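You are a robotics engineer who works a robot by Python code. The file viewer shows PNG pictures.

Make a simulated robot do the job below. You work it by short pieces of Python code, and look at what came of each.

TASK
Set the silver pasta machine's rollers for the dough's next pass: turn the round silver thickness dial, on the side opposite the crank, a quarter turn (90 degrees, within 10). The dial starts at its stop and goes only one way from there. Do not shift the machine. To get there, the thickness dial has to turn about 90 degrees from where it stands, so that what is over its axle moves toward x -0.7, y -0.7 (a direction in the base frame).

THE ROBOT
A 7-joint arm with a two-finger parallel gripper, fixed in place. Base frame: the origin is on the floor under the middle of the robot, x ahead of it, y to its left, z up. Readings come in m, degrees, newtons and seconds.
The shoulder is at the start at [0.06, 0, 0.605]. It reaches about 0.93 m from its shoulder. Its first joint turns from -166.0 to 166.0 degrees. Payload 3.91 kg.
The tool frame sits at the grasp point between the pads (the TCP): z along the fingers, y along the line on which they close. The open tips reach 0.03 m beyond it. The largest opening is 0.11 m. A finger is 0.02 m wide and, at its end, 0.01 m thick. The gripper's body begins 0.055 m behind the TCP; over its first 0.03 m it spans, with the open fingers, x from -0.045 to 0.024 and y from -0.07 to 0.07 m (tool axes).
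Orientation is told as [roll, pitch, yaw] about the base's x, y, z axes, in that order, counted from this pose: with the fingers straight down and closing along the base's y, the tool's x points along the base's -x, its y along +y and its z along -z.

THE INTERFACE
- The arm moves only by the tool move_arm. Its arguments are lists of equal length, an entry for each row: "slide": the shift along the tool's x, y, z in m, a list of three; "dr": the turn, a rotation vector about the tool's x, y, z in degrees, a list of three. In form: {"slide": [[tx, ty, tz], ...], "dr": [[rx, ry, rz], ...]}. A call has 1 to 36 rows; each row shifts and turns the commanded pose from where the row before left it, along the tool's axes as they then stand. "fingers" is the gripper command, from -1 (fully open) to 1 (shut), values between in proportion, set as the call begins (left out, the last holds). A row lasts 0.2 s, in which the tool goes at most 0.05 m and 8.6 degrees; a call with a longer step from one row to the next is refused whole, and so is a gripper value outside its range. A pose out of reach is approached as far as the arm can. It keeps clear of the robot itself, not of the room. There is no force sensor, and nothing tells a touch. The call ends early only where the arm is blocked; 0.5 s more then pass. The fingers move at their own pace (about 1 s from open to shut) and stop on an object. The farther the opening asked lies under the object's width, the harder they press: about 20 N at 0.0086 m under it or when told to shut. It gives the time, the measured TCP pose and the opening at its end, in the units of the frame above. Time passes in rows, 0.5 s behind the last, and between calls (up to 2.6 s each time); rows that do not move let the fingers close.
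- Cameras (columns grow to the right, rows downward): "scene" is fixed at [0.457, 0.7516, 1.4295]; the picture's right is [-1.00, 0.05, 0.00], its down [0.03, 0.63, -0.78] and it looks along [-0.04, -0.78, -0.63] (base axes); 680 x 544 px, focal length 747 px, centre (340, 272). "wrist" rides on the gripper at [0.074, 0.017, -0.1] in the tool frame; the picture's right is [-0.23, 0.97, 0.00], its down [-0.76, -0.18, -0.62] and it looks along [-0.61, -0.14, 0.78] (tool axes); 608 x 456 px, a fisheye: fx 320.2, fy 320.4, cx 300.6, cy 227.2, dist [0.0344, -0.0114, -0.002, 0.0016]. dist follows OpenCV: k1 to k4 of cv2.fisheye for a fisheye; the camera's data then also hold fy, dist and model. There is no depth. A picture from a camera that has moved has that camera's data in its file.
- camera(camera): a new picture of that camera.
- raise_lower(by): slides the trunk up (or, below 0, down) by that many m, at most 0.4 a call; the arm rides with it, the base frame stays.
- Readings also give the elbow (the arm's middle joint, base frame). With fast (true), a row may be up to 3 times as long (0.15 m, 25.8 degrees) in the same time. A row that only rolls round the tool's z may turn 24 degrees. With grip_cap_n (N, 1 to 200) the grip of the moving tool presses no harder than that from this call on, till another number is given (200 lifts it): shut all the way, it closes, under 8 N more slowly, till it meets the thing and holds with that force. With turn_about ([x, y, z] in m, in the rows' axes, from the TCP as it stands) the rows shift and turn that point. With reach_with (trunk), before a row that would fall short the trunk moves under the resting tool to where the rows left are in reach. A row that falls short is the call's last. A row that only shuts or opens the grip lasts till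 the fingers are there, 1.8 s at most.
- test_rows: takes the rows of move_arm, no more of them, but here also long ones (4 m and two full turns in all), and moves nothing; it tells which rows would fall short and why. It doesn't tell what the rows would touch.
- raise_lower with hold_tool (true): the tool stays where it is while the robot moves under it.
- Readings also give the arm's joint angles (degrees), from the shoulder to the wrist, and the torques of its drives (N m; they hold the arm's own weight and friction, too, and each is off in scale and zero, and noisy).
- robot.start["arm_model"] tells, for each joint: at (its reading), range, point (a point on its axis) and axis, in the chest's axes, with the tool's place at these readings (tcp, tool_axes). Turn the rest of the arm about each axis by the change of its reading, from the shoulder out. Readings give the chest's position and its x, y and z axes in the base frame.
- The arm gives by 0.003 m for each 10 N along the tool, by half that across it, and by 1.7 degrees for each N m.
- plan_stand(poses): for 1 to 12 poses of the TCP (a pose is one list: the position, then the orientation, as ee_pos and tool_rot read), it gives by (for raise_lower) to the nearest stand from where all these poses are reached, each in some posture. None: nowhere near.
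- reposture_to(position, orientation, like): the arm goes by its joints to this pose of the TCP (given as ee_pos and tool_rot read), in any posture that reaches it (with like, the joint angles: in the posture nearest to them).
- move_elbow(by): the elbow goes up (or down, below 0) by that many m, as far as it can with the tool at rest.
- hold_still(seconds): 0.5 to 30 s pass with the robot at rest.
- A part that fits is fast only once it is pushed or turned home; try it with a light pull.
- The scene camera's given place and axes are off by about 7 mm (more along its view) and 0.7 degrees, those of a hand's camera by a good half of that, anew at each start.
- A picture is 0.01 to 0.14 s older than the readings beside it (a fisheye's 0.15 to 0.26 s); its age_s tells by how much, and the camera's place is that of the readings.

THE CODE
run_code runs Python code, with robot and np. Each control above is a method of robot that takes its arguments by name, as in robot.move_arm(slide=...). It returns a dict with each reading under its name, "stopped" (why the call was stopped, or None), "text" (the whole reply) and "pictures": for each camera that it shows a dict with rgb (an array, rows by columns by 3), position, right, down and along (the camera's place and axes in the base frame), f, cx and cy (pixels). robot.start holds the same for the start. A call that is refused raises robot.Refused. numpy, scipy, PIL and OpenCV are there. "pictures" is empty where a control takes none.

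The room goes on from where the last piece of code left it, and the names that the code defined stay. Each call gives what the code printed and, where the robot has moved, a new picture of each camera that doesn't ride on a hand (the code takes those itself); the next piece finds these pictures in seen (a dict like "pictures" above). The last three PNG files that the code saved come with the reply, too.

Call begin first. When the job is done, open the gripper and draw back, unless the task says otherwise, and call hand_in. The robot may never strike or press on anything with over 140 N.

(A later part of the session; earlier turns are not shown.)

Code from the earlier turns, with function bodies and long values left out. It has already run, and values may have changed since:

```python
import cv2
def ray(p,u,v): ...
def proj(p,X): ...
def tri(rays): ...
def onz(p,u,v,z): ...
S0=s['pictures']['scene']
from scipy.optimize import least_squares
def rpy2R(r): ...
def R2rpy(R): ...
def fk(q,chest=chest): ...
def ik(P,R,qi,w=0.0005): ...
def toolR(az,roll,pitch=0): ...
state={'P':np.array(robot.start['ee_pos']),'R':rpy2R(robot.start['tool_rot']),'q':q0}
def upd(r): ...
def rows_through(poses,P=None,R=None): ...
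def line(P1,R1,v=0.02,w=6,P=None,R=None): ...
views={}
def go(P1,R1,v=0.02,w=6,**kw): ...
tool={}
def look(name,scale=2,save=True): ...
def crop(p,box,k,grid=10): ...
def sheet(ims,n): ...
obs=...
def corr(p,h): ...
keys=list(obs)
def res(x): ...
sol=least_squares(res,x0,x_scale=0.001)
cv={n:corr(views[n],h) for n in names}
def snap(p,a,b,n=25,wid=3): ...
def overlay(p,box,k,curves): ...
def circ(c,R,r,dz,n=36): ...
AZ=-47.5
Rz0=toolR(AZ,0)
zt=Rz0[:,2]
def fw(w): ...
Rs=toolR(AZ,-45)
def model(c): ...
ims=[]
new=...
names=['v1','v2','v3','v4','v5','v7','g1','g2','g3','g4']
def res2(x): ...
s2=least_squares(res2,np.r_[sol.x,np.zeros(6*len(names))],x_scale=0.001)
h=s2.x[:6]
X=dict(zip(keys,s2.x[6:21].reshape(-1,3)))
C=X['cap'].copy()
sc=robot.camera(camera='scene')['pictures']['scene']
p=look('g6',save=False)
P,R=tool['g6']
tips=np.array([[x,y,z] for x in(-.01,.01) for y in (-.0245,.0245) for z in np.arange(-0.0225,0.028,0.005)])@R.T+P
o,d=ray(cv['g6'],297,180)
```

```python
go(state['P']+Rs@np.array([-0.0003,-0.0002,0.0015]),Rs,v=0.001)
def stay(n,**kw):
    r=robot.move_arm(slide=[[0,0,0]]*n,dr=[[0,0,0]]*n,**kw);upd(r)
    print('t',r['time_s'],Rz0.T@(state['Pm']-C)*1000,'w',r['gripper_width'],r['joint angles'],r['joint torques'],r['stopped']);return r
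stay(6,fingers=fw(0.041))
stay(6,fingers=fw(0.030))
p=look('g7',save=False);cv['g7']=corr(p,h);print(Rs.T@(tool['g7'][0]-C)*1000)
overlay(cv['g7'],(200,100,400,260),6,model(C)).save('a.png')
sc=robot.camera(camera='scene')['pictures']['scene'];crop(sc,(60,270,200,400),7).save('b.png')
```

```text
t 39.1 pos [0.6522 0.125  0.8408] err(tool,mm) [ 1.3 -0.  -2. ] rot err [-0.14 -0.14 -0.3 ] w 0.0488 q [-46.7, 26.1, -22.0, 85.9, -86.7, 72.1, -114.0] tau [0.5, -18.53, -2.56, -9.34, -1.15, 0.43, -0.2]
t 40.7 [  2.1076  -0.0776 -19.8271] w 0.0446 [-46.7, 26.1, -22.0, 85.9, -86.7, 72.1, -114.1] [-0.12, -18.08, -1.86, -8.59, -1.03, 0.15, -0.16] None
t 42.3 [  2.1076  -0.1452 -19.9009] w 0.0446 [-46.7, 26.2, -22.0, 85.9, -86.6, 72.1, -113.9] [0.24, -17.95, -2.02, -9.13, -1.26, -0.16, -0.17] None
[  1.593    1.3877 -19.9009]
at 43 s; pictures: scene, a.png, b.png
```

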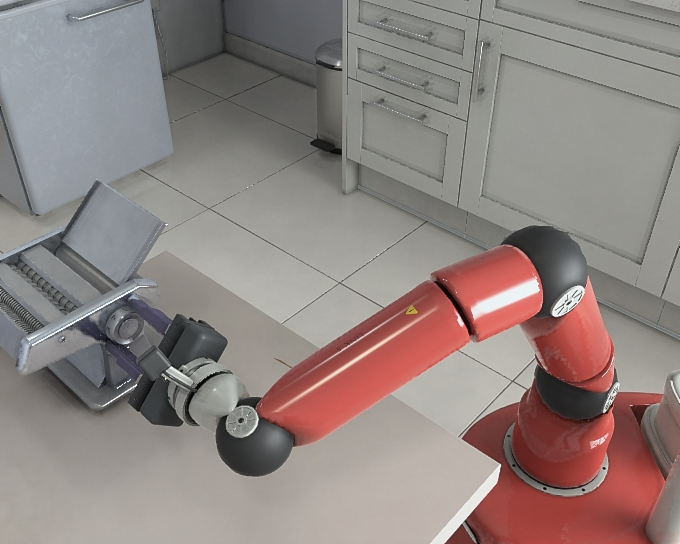

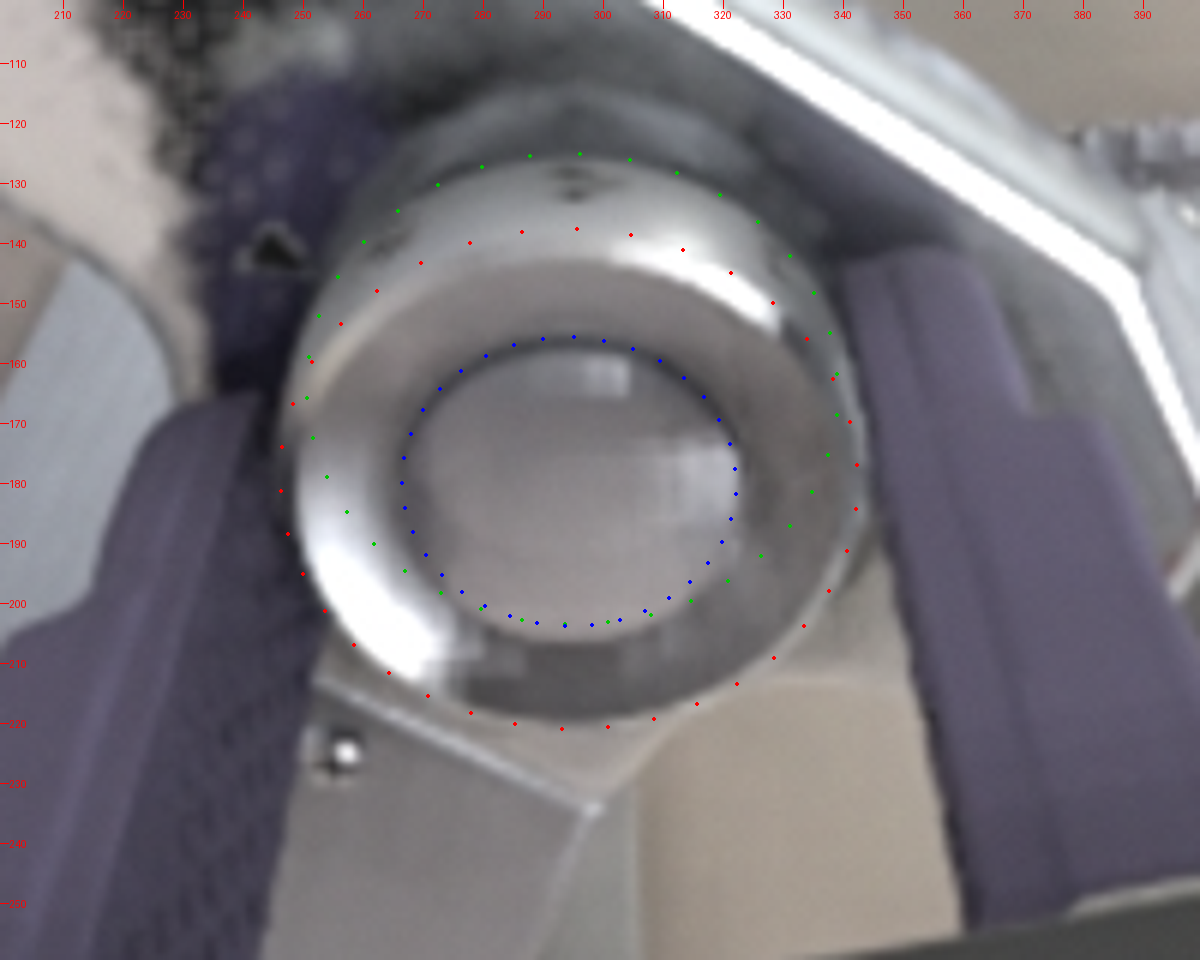

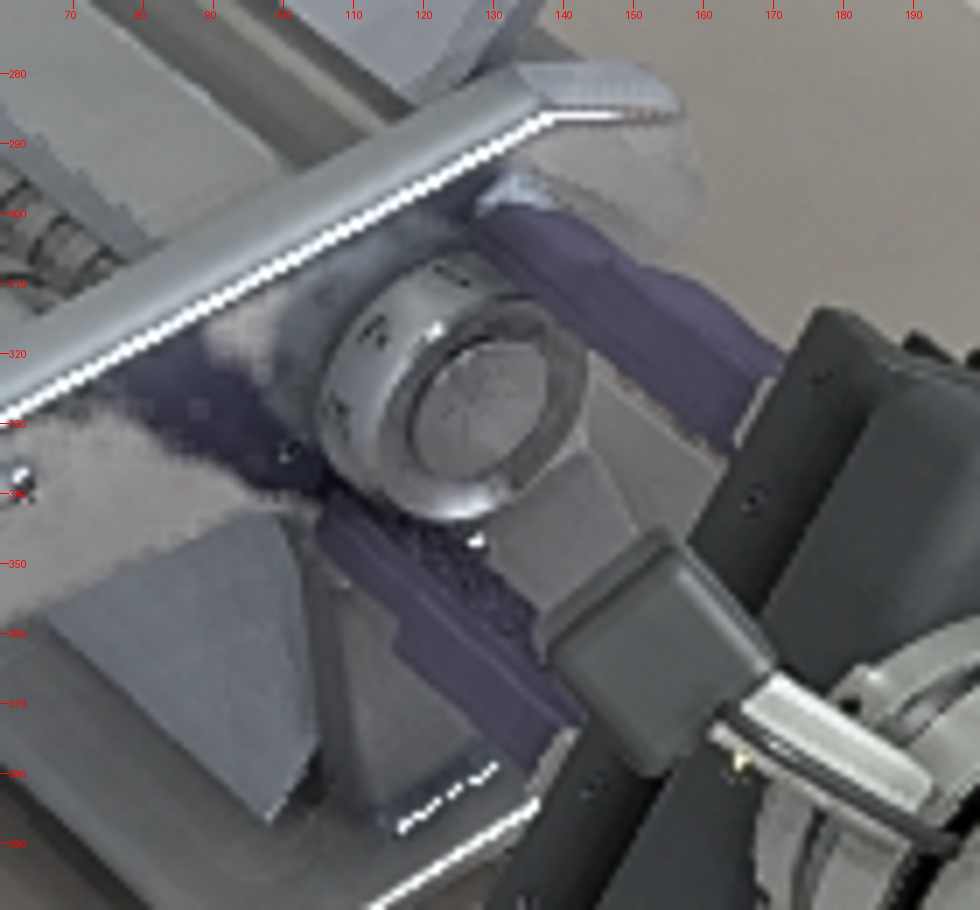

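```python
Pg=state['P'].copy()
def roll_of(R): 
    M=Rz0.T@R;return np.degrees(np.arctan2(M[1,0],M[0,0]))
def turn(ro,nm):
    go(Pg,toolR(AZ,ro),w=2.5)
    p=look(nm,save=False);cv[nm]=corr(p,h);print('roll',roll_of(tool[nm][1]),Rz0.T@(tool[nm][0]-C)*1000)
    sheet([crop(views[n],(225,100,385,240),4) for n in ('g7',nm)],2).save('a.png')
    sc=robot.camera(camera='scene')['pictures']['scene'];views['s'+nm]=sc
    sheet([crop(q,(40,260,200,420),4) for q in (S0,sc)],2).save('b.png')
    print('machine shift px',mshift(sc))
def mshift(sc):
    out=[]
    for (x0,y0,x1,y1) in [(60,175,175,250),(0,235,70,330),(10,325,50,380),(70,385,115,415)]:
        a=cv2.cvtColor(S0['rgb'],cv2.COLOR_RGB2GRAY).astype(np.float32);b=cv2.cvtColor(sc['rgb'],cv2.COLOR_RGB2GRAY).astype(np.float32)
        M=np.eye(2,3,dtype=np.float32)
        try:
            _,M=cv2.findTransformECC(a[y0:y1,x0:x1],b[y0:y1,x0:x1],M,cv2.MOTION_TRANSLATION);out.append(M[:,2].round(2).tolist())
        except Exception as e: out.append(None)
    return np.round(np.array([o for o in out if o]),2).tolist()
print(roll_of(tool['g7'][1]))
turn(-25,'t1')
```

```text
-45.199956367809634
t 45.1 pos [0.652  0.1246 0.8411] err(tool,mm) [ 1.3  0.1 -1.8] rot err [ 0.19  0.04 -0.2 ] w 0.0446 q [-46.8, 26.0, -22.1, 86.1, -86.6, 71.8, -93.9] tau [1.81, -18.56, -3.45, -8.93, -1.07, 0.47, -0.07]
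roll -25.1999663800167 [  2.2076  -0.0776 -19.8271]
machine shift px [[-0.02, 0.05], [0.09, -0.15], [-0.14, -0.2], [-0.23, 0.1]]
at 46 s; pictures: scene, a.png, b.png
```

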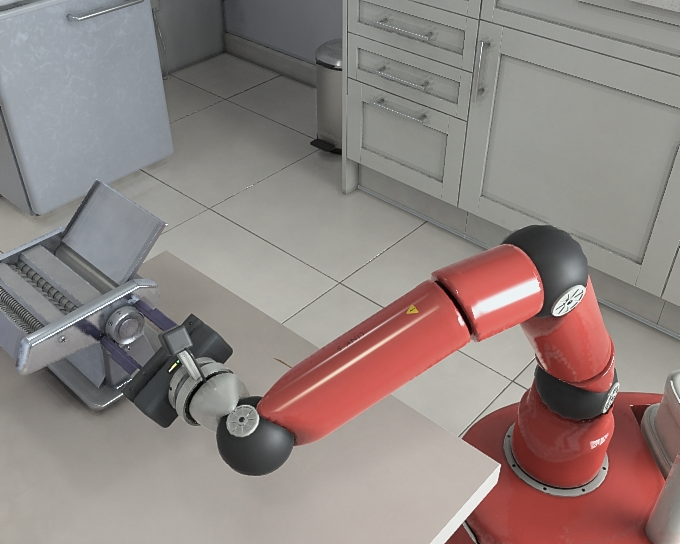

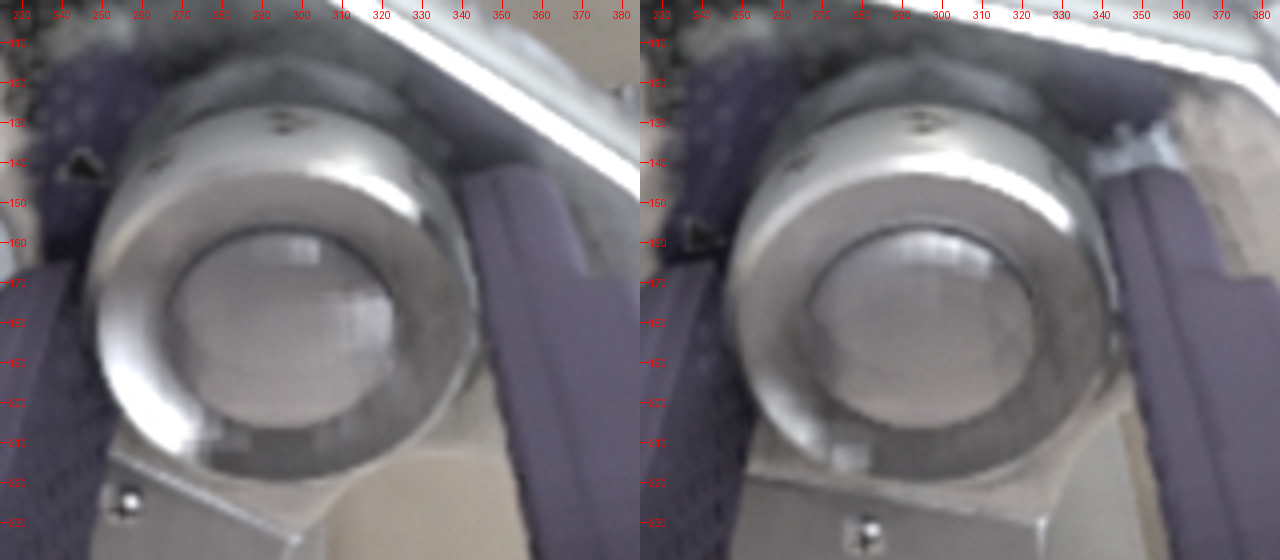

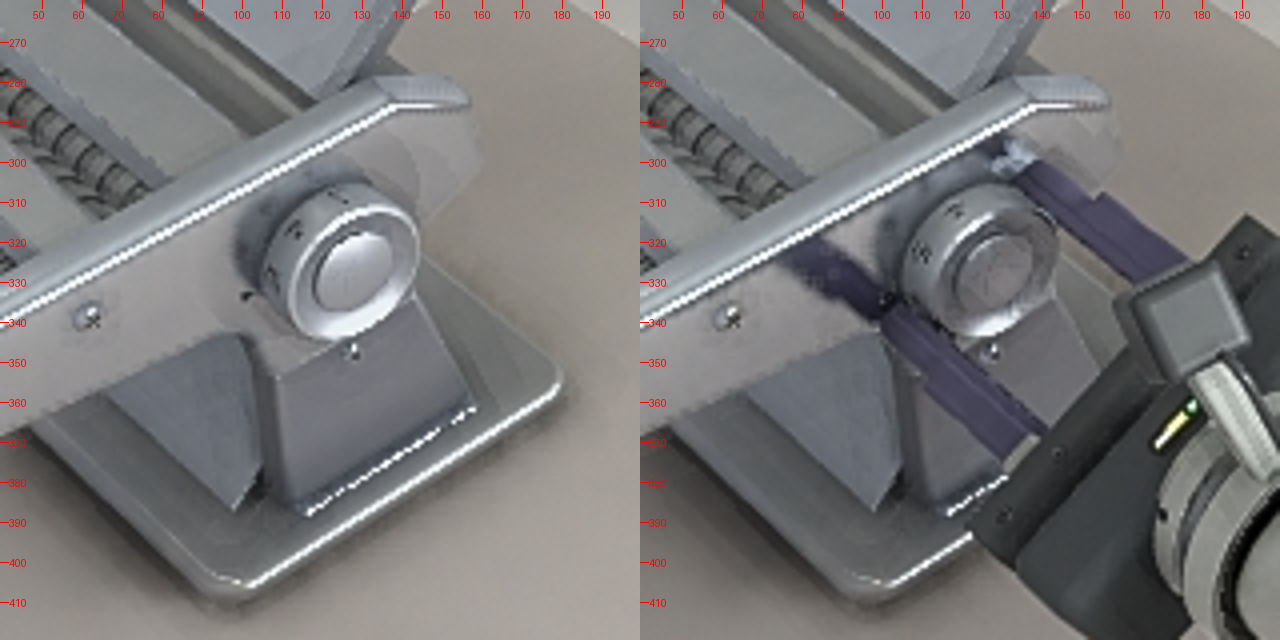

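```python
turn(10,'t2')
```

```text
t 48.8 pos [0.6519 0.1245 0.841 ] err(tool,mm) [ 1.  -0.5 -1.8] rot err [ 0.5  -0.02 -0.3 ] w 0.0446 q [-47.1, 25.9, -22.5, 86.4, -86.8, 71.5, -58.6] tau [2.5, -18.15, -4.2, -7.05, -0.23, 1.24, -0.07]
roll 9.800000000000011 [  2.1076   0.0637 -19.821 ]
machine shift px [[-0.01, 0.05], [0.1, -0.13], [-0.11, -0.21], [-0.23, 0.1]]
at 49 s; pictures: scene, a.png, b.png
```

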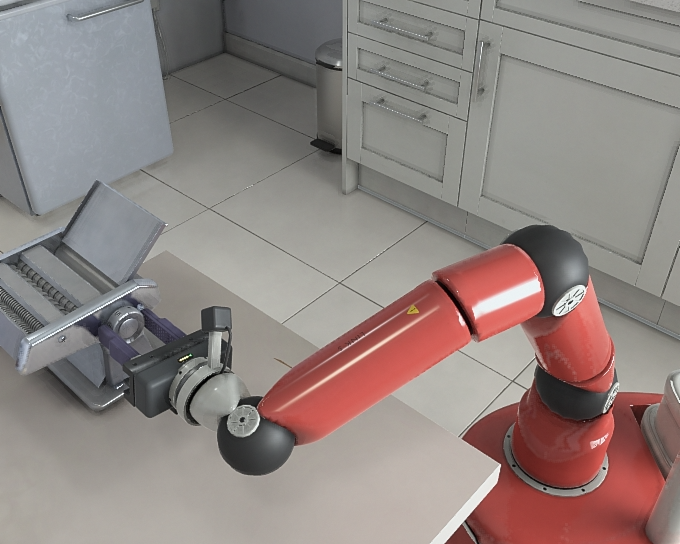

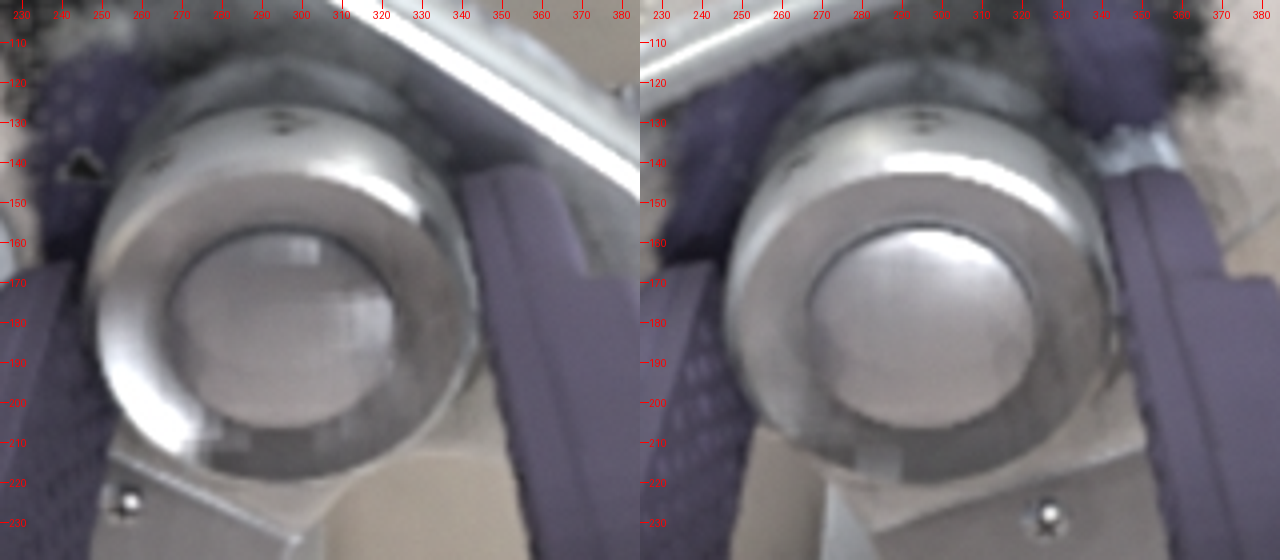

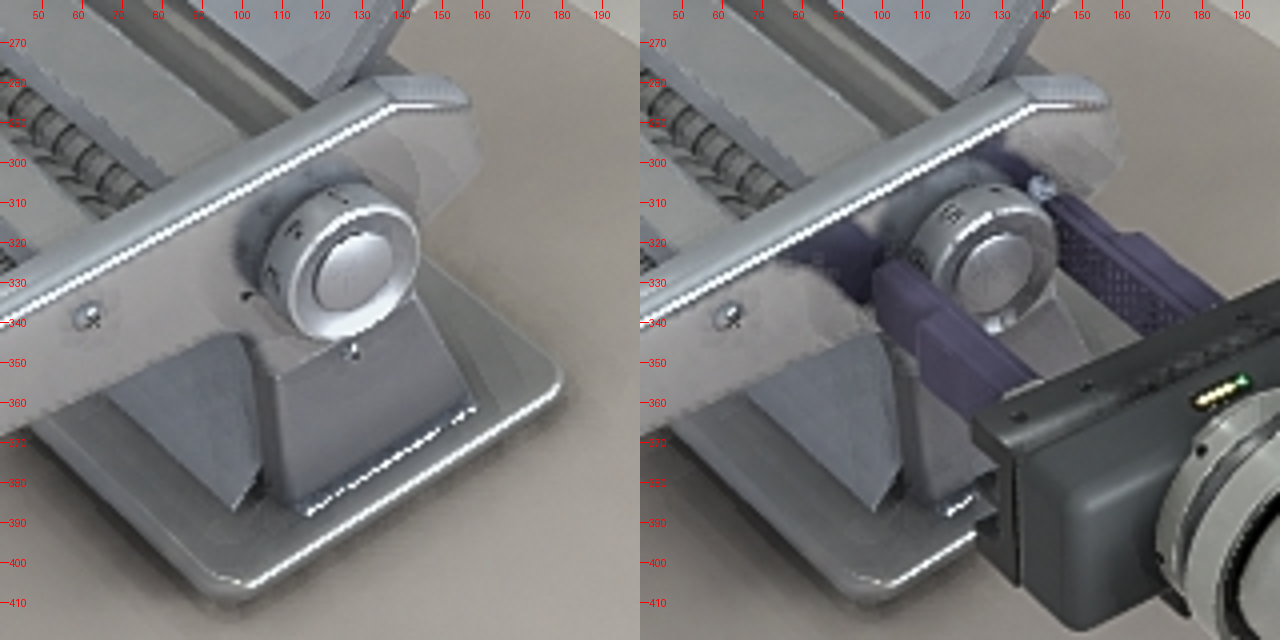

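```python
Pg=Pg+toolR(AZ,10)@np.array([0.0007,-0.0007,-0.0003])
go(Pg,toolR(AZ,27),w=2.5)
turn(45,'t3')
```

```text
t 51.0 pos [0.652  0.1246 0.841 ] err(tool,mm) [ 0.3 -0.1 -1.5] rot err [ 0.2 -0.  -0.4] w 0.0446 q [-47.2, 25.9, -22.7, 86.3, -86.7, 71.5, -41.8] tau [1.88, -19.69, -3.79, -8.66, -0.95, 1.15, -0.03]
t 53.0 pos [0.652  0.1246 0.841 ] err(tool,mm) [ 0.3 -0.2 -1.5] rot err [ 0.24 -0.14 -0.3 ] w 0.0441 q [-47.3, 26.0, -22.8, 86.2, -86.6, 71.5, -23.8] tau [1.22, -18.81, -3.45, -9.48, -1.29, 0.4, -0.12]
roll 44.799825470977325 [  2.1076  -0.0776 -19.8271]
machine shift px [[0.04, 0.03], [0.13, -0.17], [-0.08, -0.18], [-0.26, 0.12]]
at 54 s; pictures: scene, a.png, b.png
```

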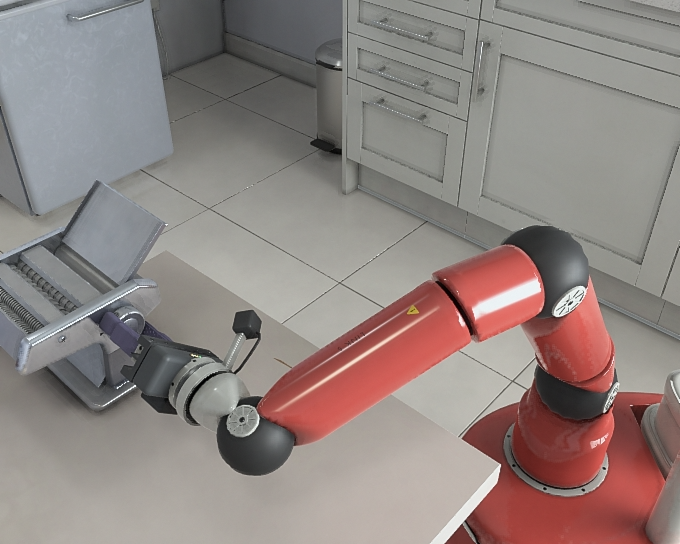

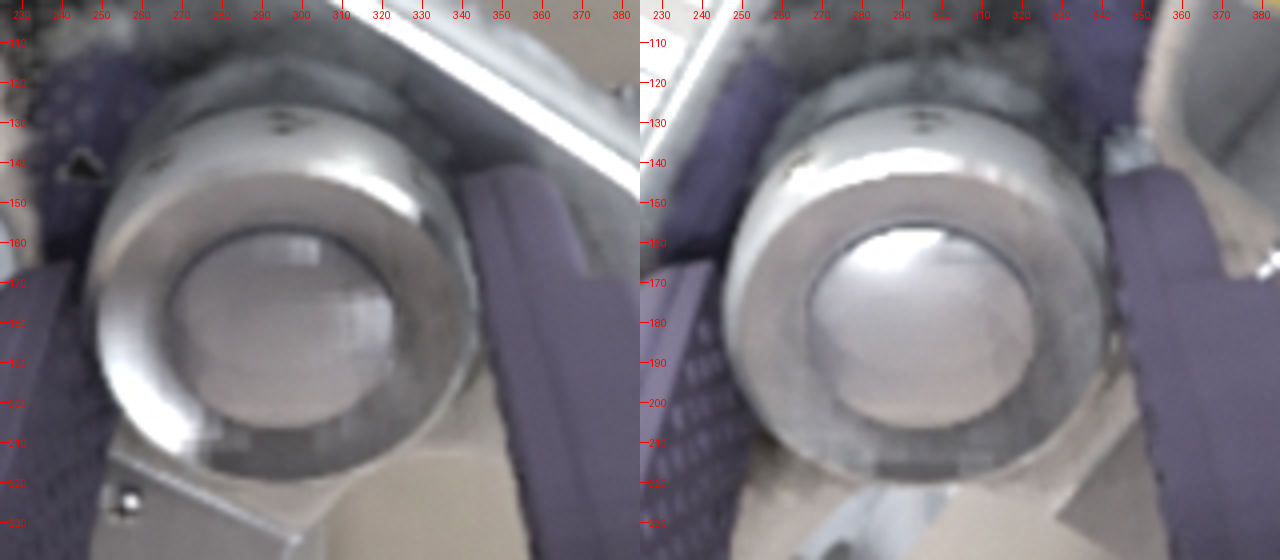

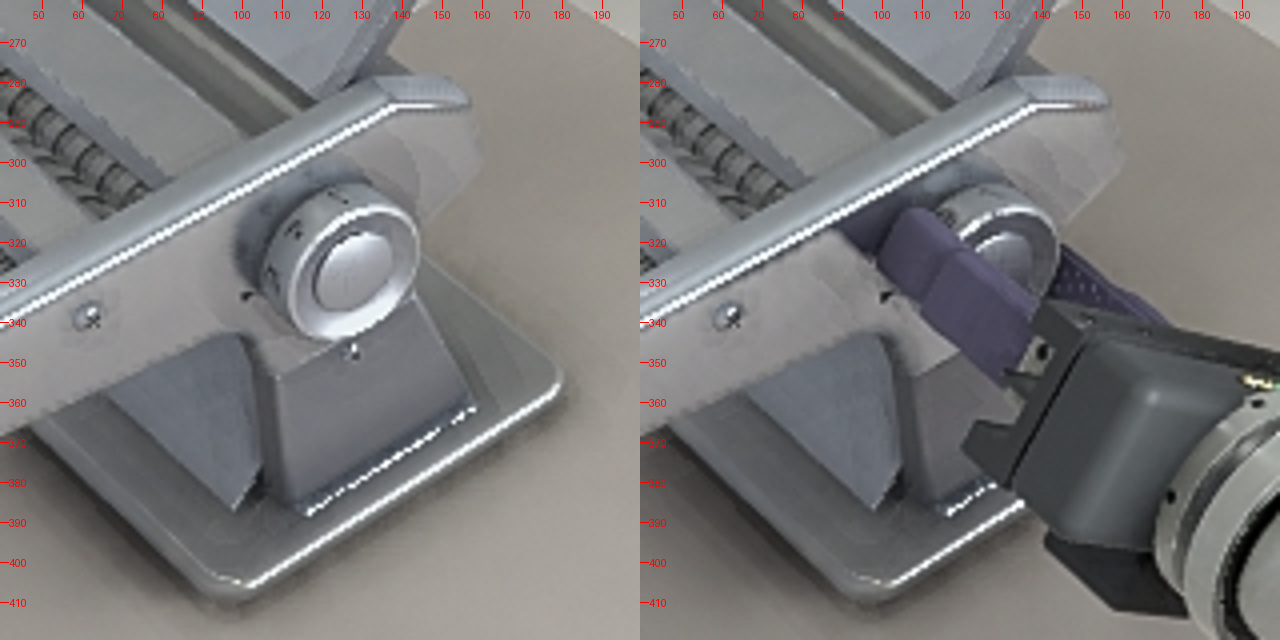

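```python
stay(5,fingers=fw(0.065))
go(Pg-0.015*zt,state['R'],v=0.004)
p=look('r1',save=False)
go(C-0.10*zt,state['R'],v=0.015)
stay(3,fingers=-1)
P5,R5=tool['v5']
go(P5,toolR(-46.5,0,38),w=7)
p=look('r5',save=False)
sheet([crop(views[n],(250,70,350,150),7) for n in ('v5','r5')],2).save('a.png')
sheet([crop(views[n],(225,100,385,240),4) for n in ('g7','r1')],2).save('c.png')
sc=robot.camera(camera='scene')['pictures']['scene']
sheet([crop(q,(90,290,160,360),9) for q in (S0,sc)],2).save('b.png');print(mshift(sc))
```

```text
t 54.9 [  1.4076  -0.1332 -18.5556] w 0.0654 [-47.2, 26.1, -22.8, 86.2, -86.6, 71.4, -23.9] [0.13, -19.01, -2.52, -8.98, -1.2, 0.48, -0.16] None
t 56.1 pos [0.6421 0.1323 0.8413] err(tool,mm) [2.  1.1 1.1] rot err [ 0.24 -0.14 -0.3 ] w 0.0654 q [-48.6, 25.4, -22.4, 87.0, -86.4, 73.0, -23.7] tau [0.17, -18.3, -2.4, -9.05, -1.18, 0.6, -0.23]
t 58.2 pos [0.5985 0.1826 0.8359] err(tool,mm) [-2.   2.2  1.3] rot err [ 0.31 -0.21 -0.3 ] w 0.0654 q [-54.5, 24.3, -20.3, 89.0, -84.9, 80.5, -23.0] tau [0.77, -18.07, -2.03, -9.22, -1.15, 0.55, -0.17]
t 59.3 [ -1.6924   1.2326 -96.8472] w 0.1098 [-54.5, 24.4, -20.3, 88.9, -84.8, 80.8, -23.3] [0.08, -18.47, -2.26, -8.86, -1.29, 0.49, -0.12] None
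t 61.6 pos [0.6107 0.1681 0.9036] err(tool,mm) [-1.   0.7  0.2] rot err [ 0.45  0.1  -0.43] w 0.1098 q [-38.1, 24.1, -9.1, 55.7, -46.4, 86.0, -106.4] tau [-0.17, -19.29, -1.17, -8.31, -1.18, -0.35, -0.1]
[[-3.8, 5.18], [-0.09, 0.08], [-0.02, 0.04], [0.07, -0.06]]
at 62 s; pictures: scene, a.png, c.png, b.png
```

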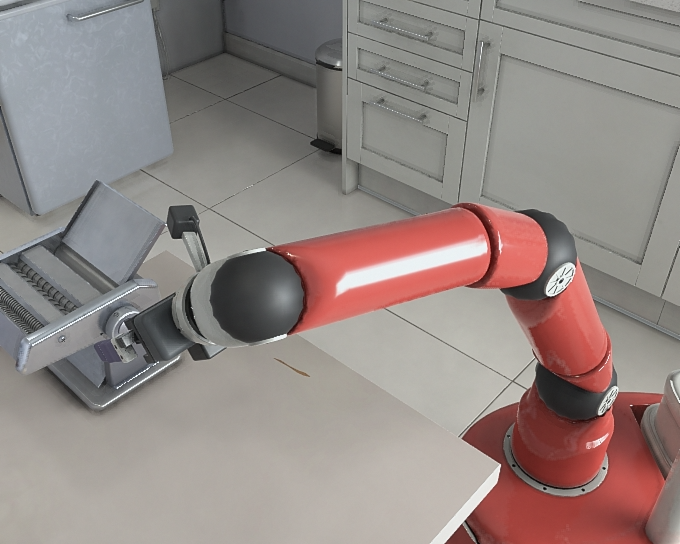

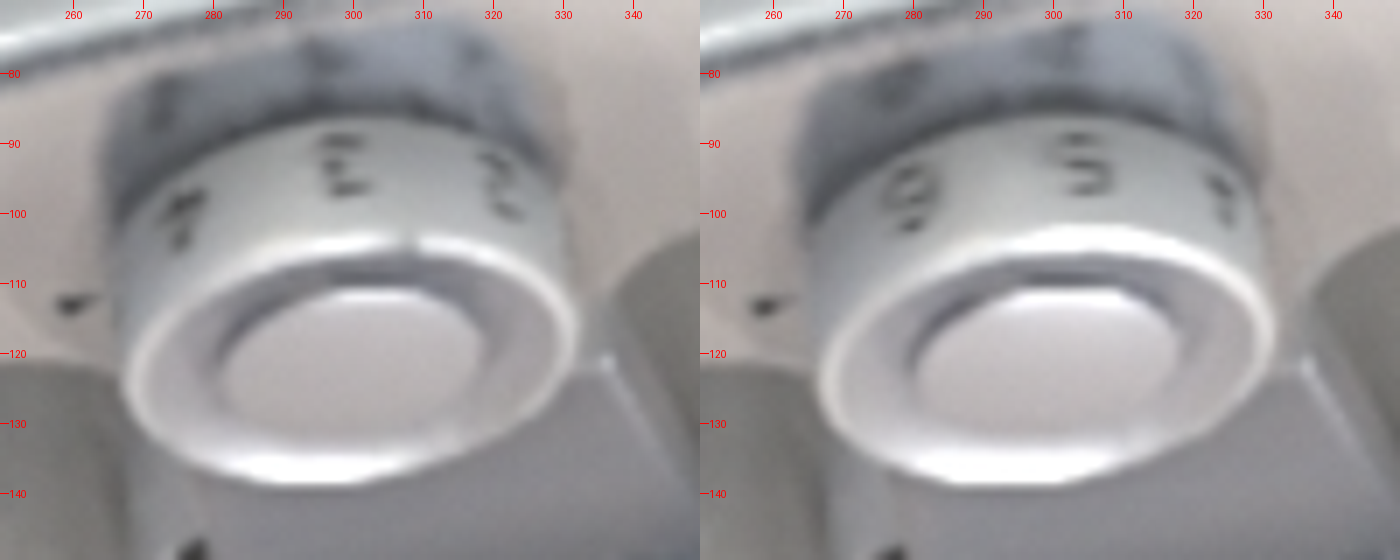

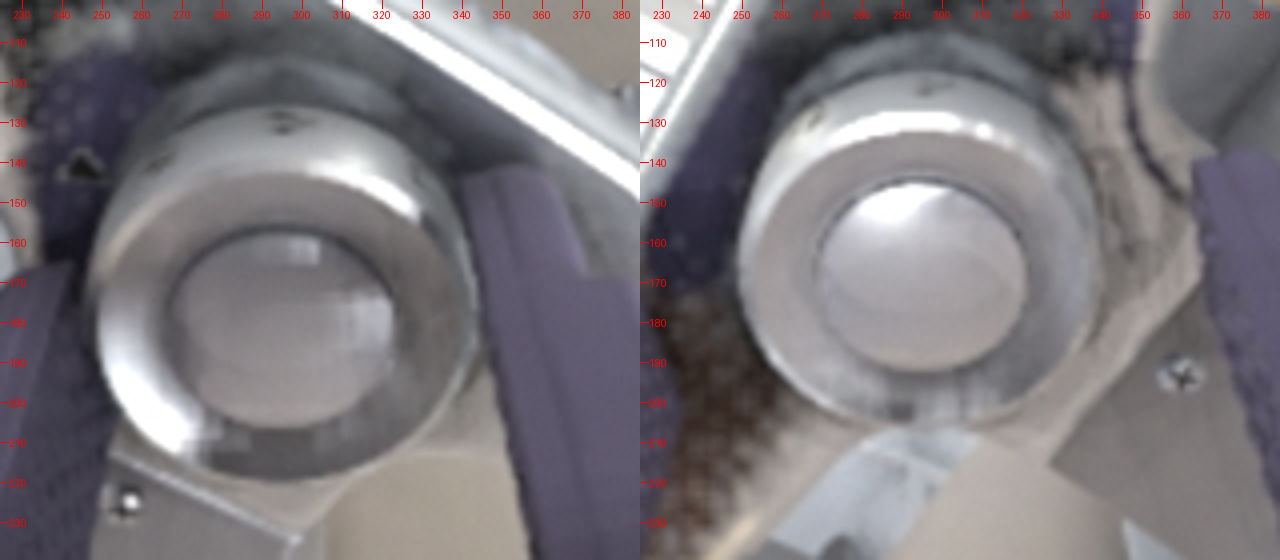

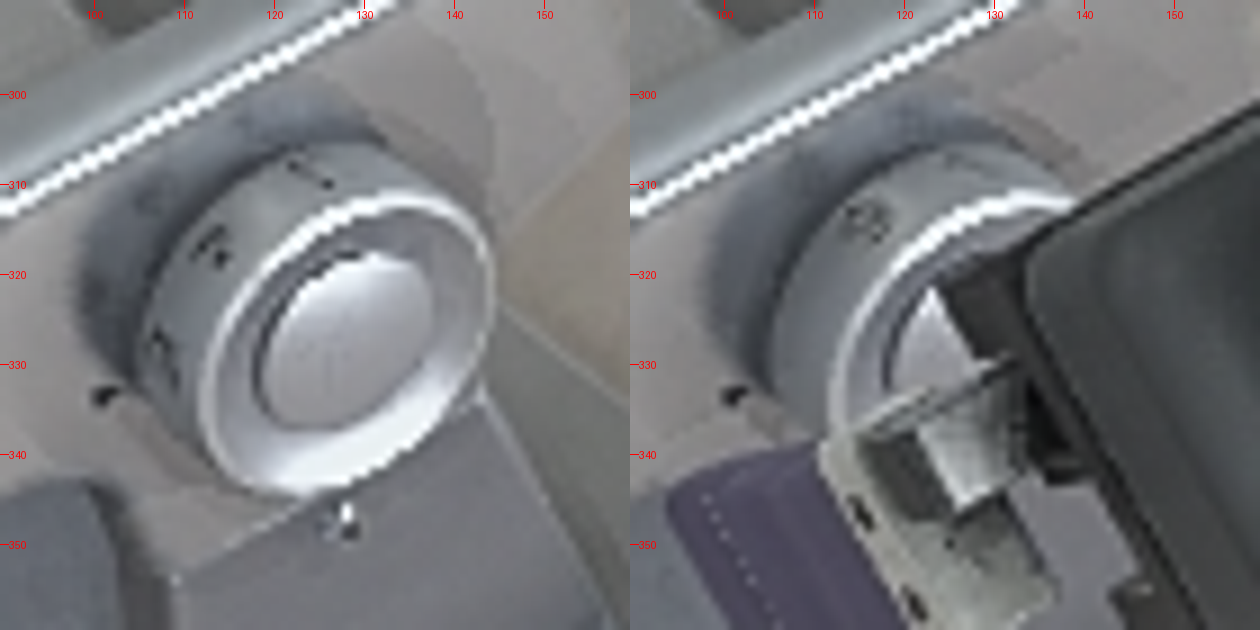

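```python
def ang(n,u,v,cap):
    p=corr(views[n],h);o,d=ray(p,*cap);c=o+d*((C-o)@zt)/(d@zt)
    o,d=ray(p,u,v);o=Rz0.T@(o-c);d=Rz0.T@d
    a=d[0]**2+d[1]**2;b=2*(o[0]*d[0]+o[1]*d[1]);cc=o[0]**2+o[1]**2-0.0222**2
    t=(-b-np.sqrt(b*b-4*a*cc))/(2*a);x=o+t*d;return round(float(np.degrees(np.arctan2(x[1],x[0]))),1)
print('before 4,3,2',[ang('v5',*q,(299.7,120.5)) for q in [(275.5,100.5),(298.5,93),(320.5,96)]])
print('after 6,5,4',[ang('r5',*q,(299.2,120.5)) for q in [(279.5,97.5),(303.7,93),(323.7,97.5)]])
go(C-0.24*zt+np.array([0,0,0.10]),toolR(AZ,0,15),v=0.02,w=5)
robot.hold_still(seconds=2)
sc=robot.camera(camera='scene')['pictures']['scene']
sheet([crop(q,(0,170,200,420),3) for q in (S0,sc)],2).save('b.png');print(mshift(sc))
sheet([crop(q,(90,290,160,360),9) for q in (S0,sc)],2).save('a.png')
```

```text
before 4,3,2 [-31.4, 10.1, 49.4]
after 6,5,4 [-21.2, 19.7, 59.3]
t 64.4 pos [0.5032 0.2855 0.9389] err(tool,mm) [0.3 0.9 1. ] rot err [-0.21 -0.2  -0.11] w 0.1098 q [-60.9, 24.3, -10.8, 61.5, -70.8, 99.9, -92.0] tau [0.21, -18.63, -1.52, -8.6, -1.21, -0.09, -0.19]
[[-0.01, 0.03], [0.08, -0.06], [-0.03, -0.06], [-0.06, -0.0]]
at 66 s; pictures: scene, b.png, a.png
```

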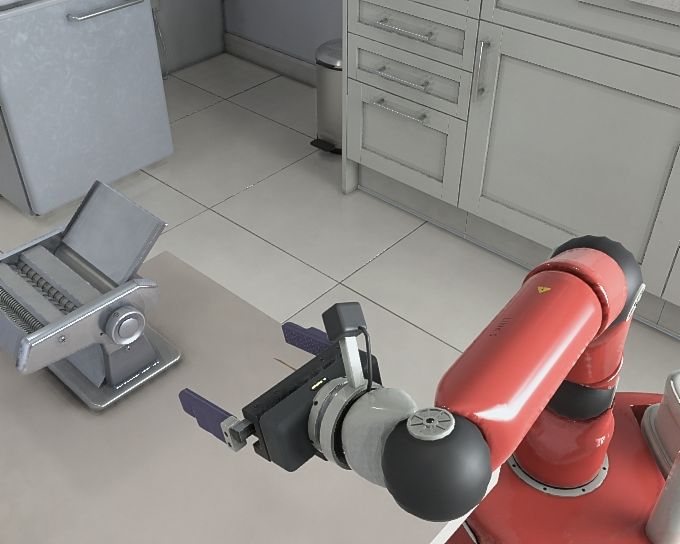

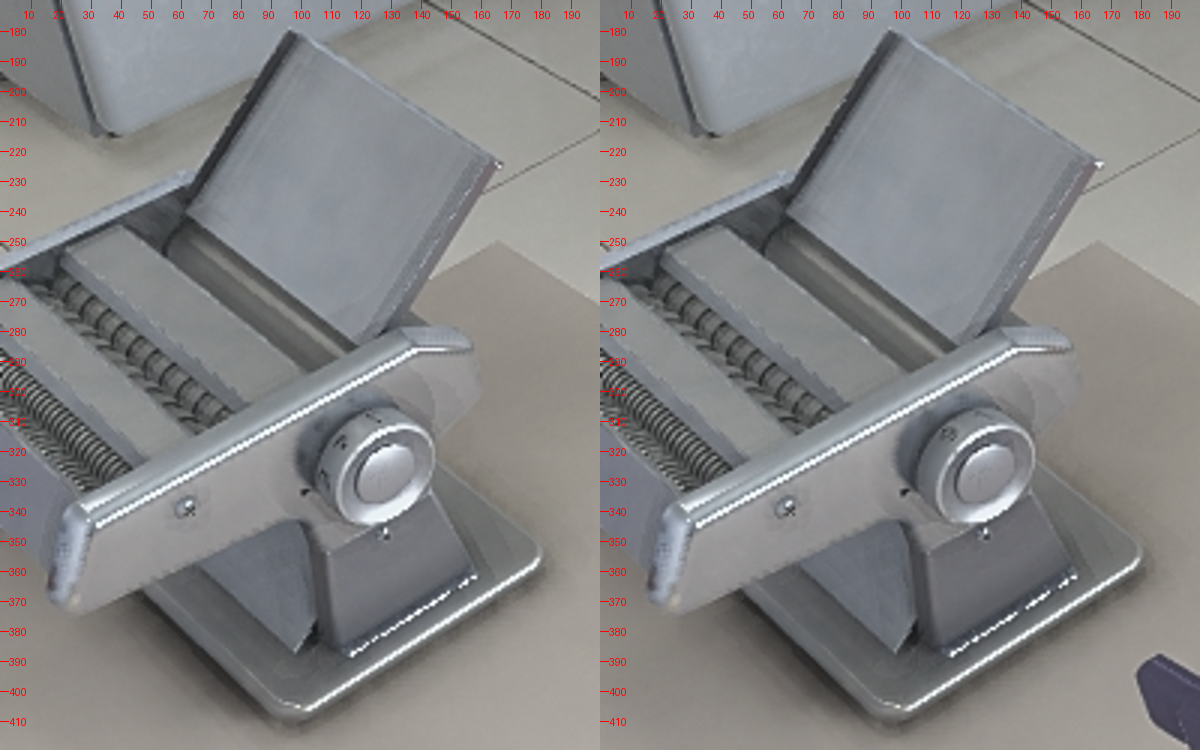

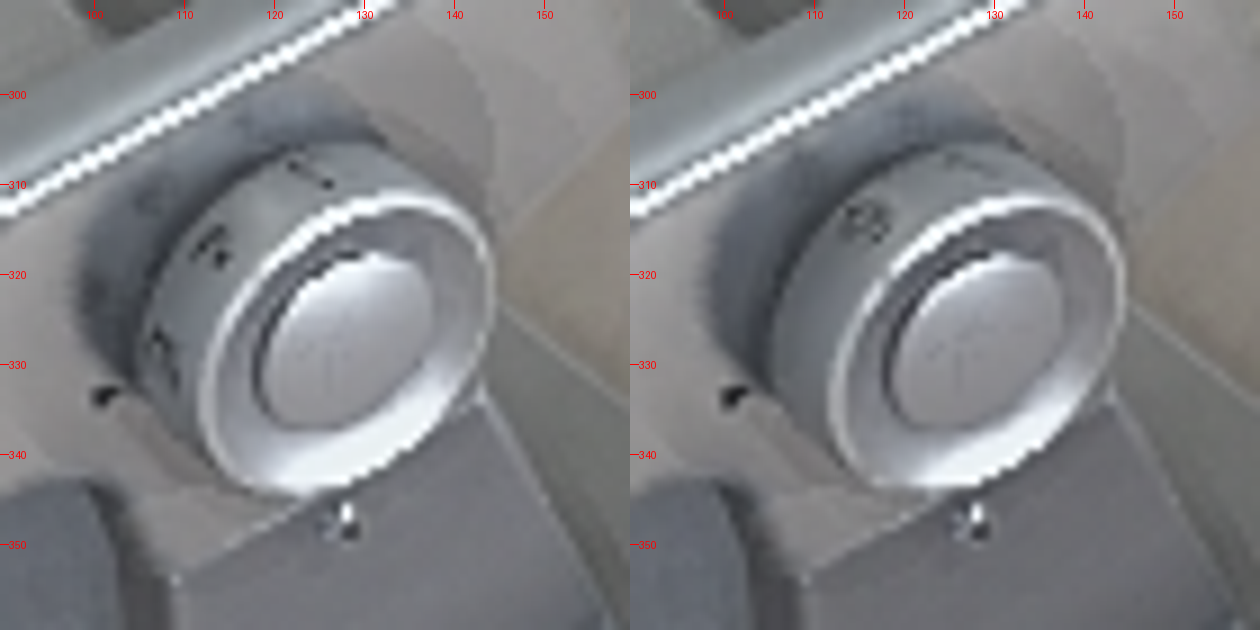

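Request:
hand_in()

```text
Handed in.
```

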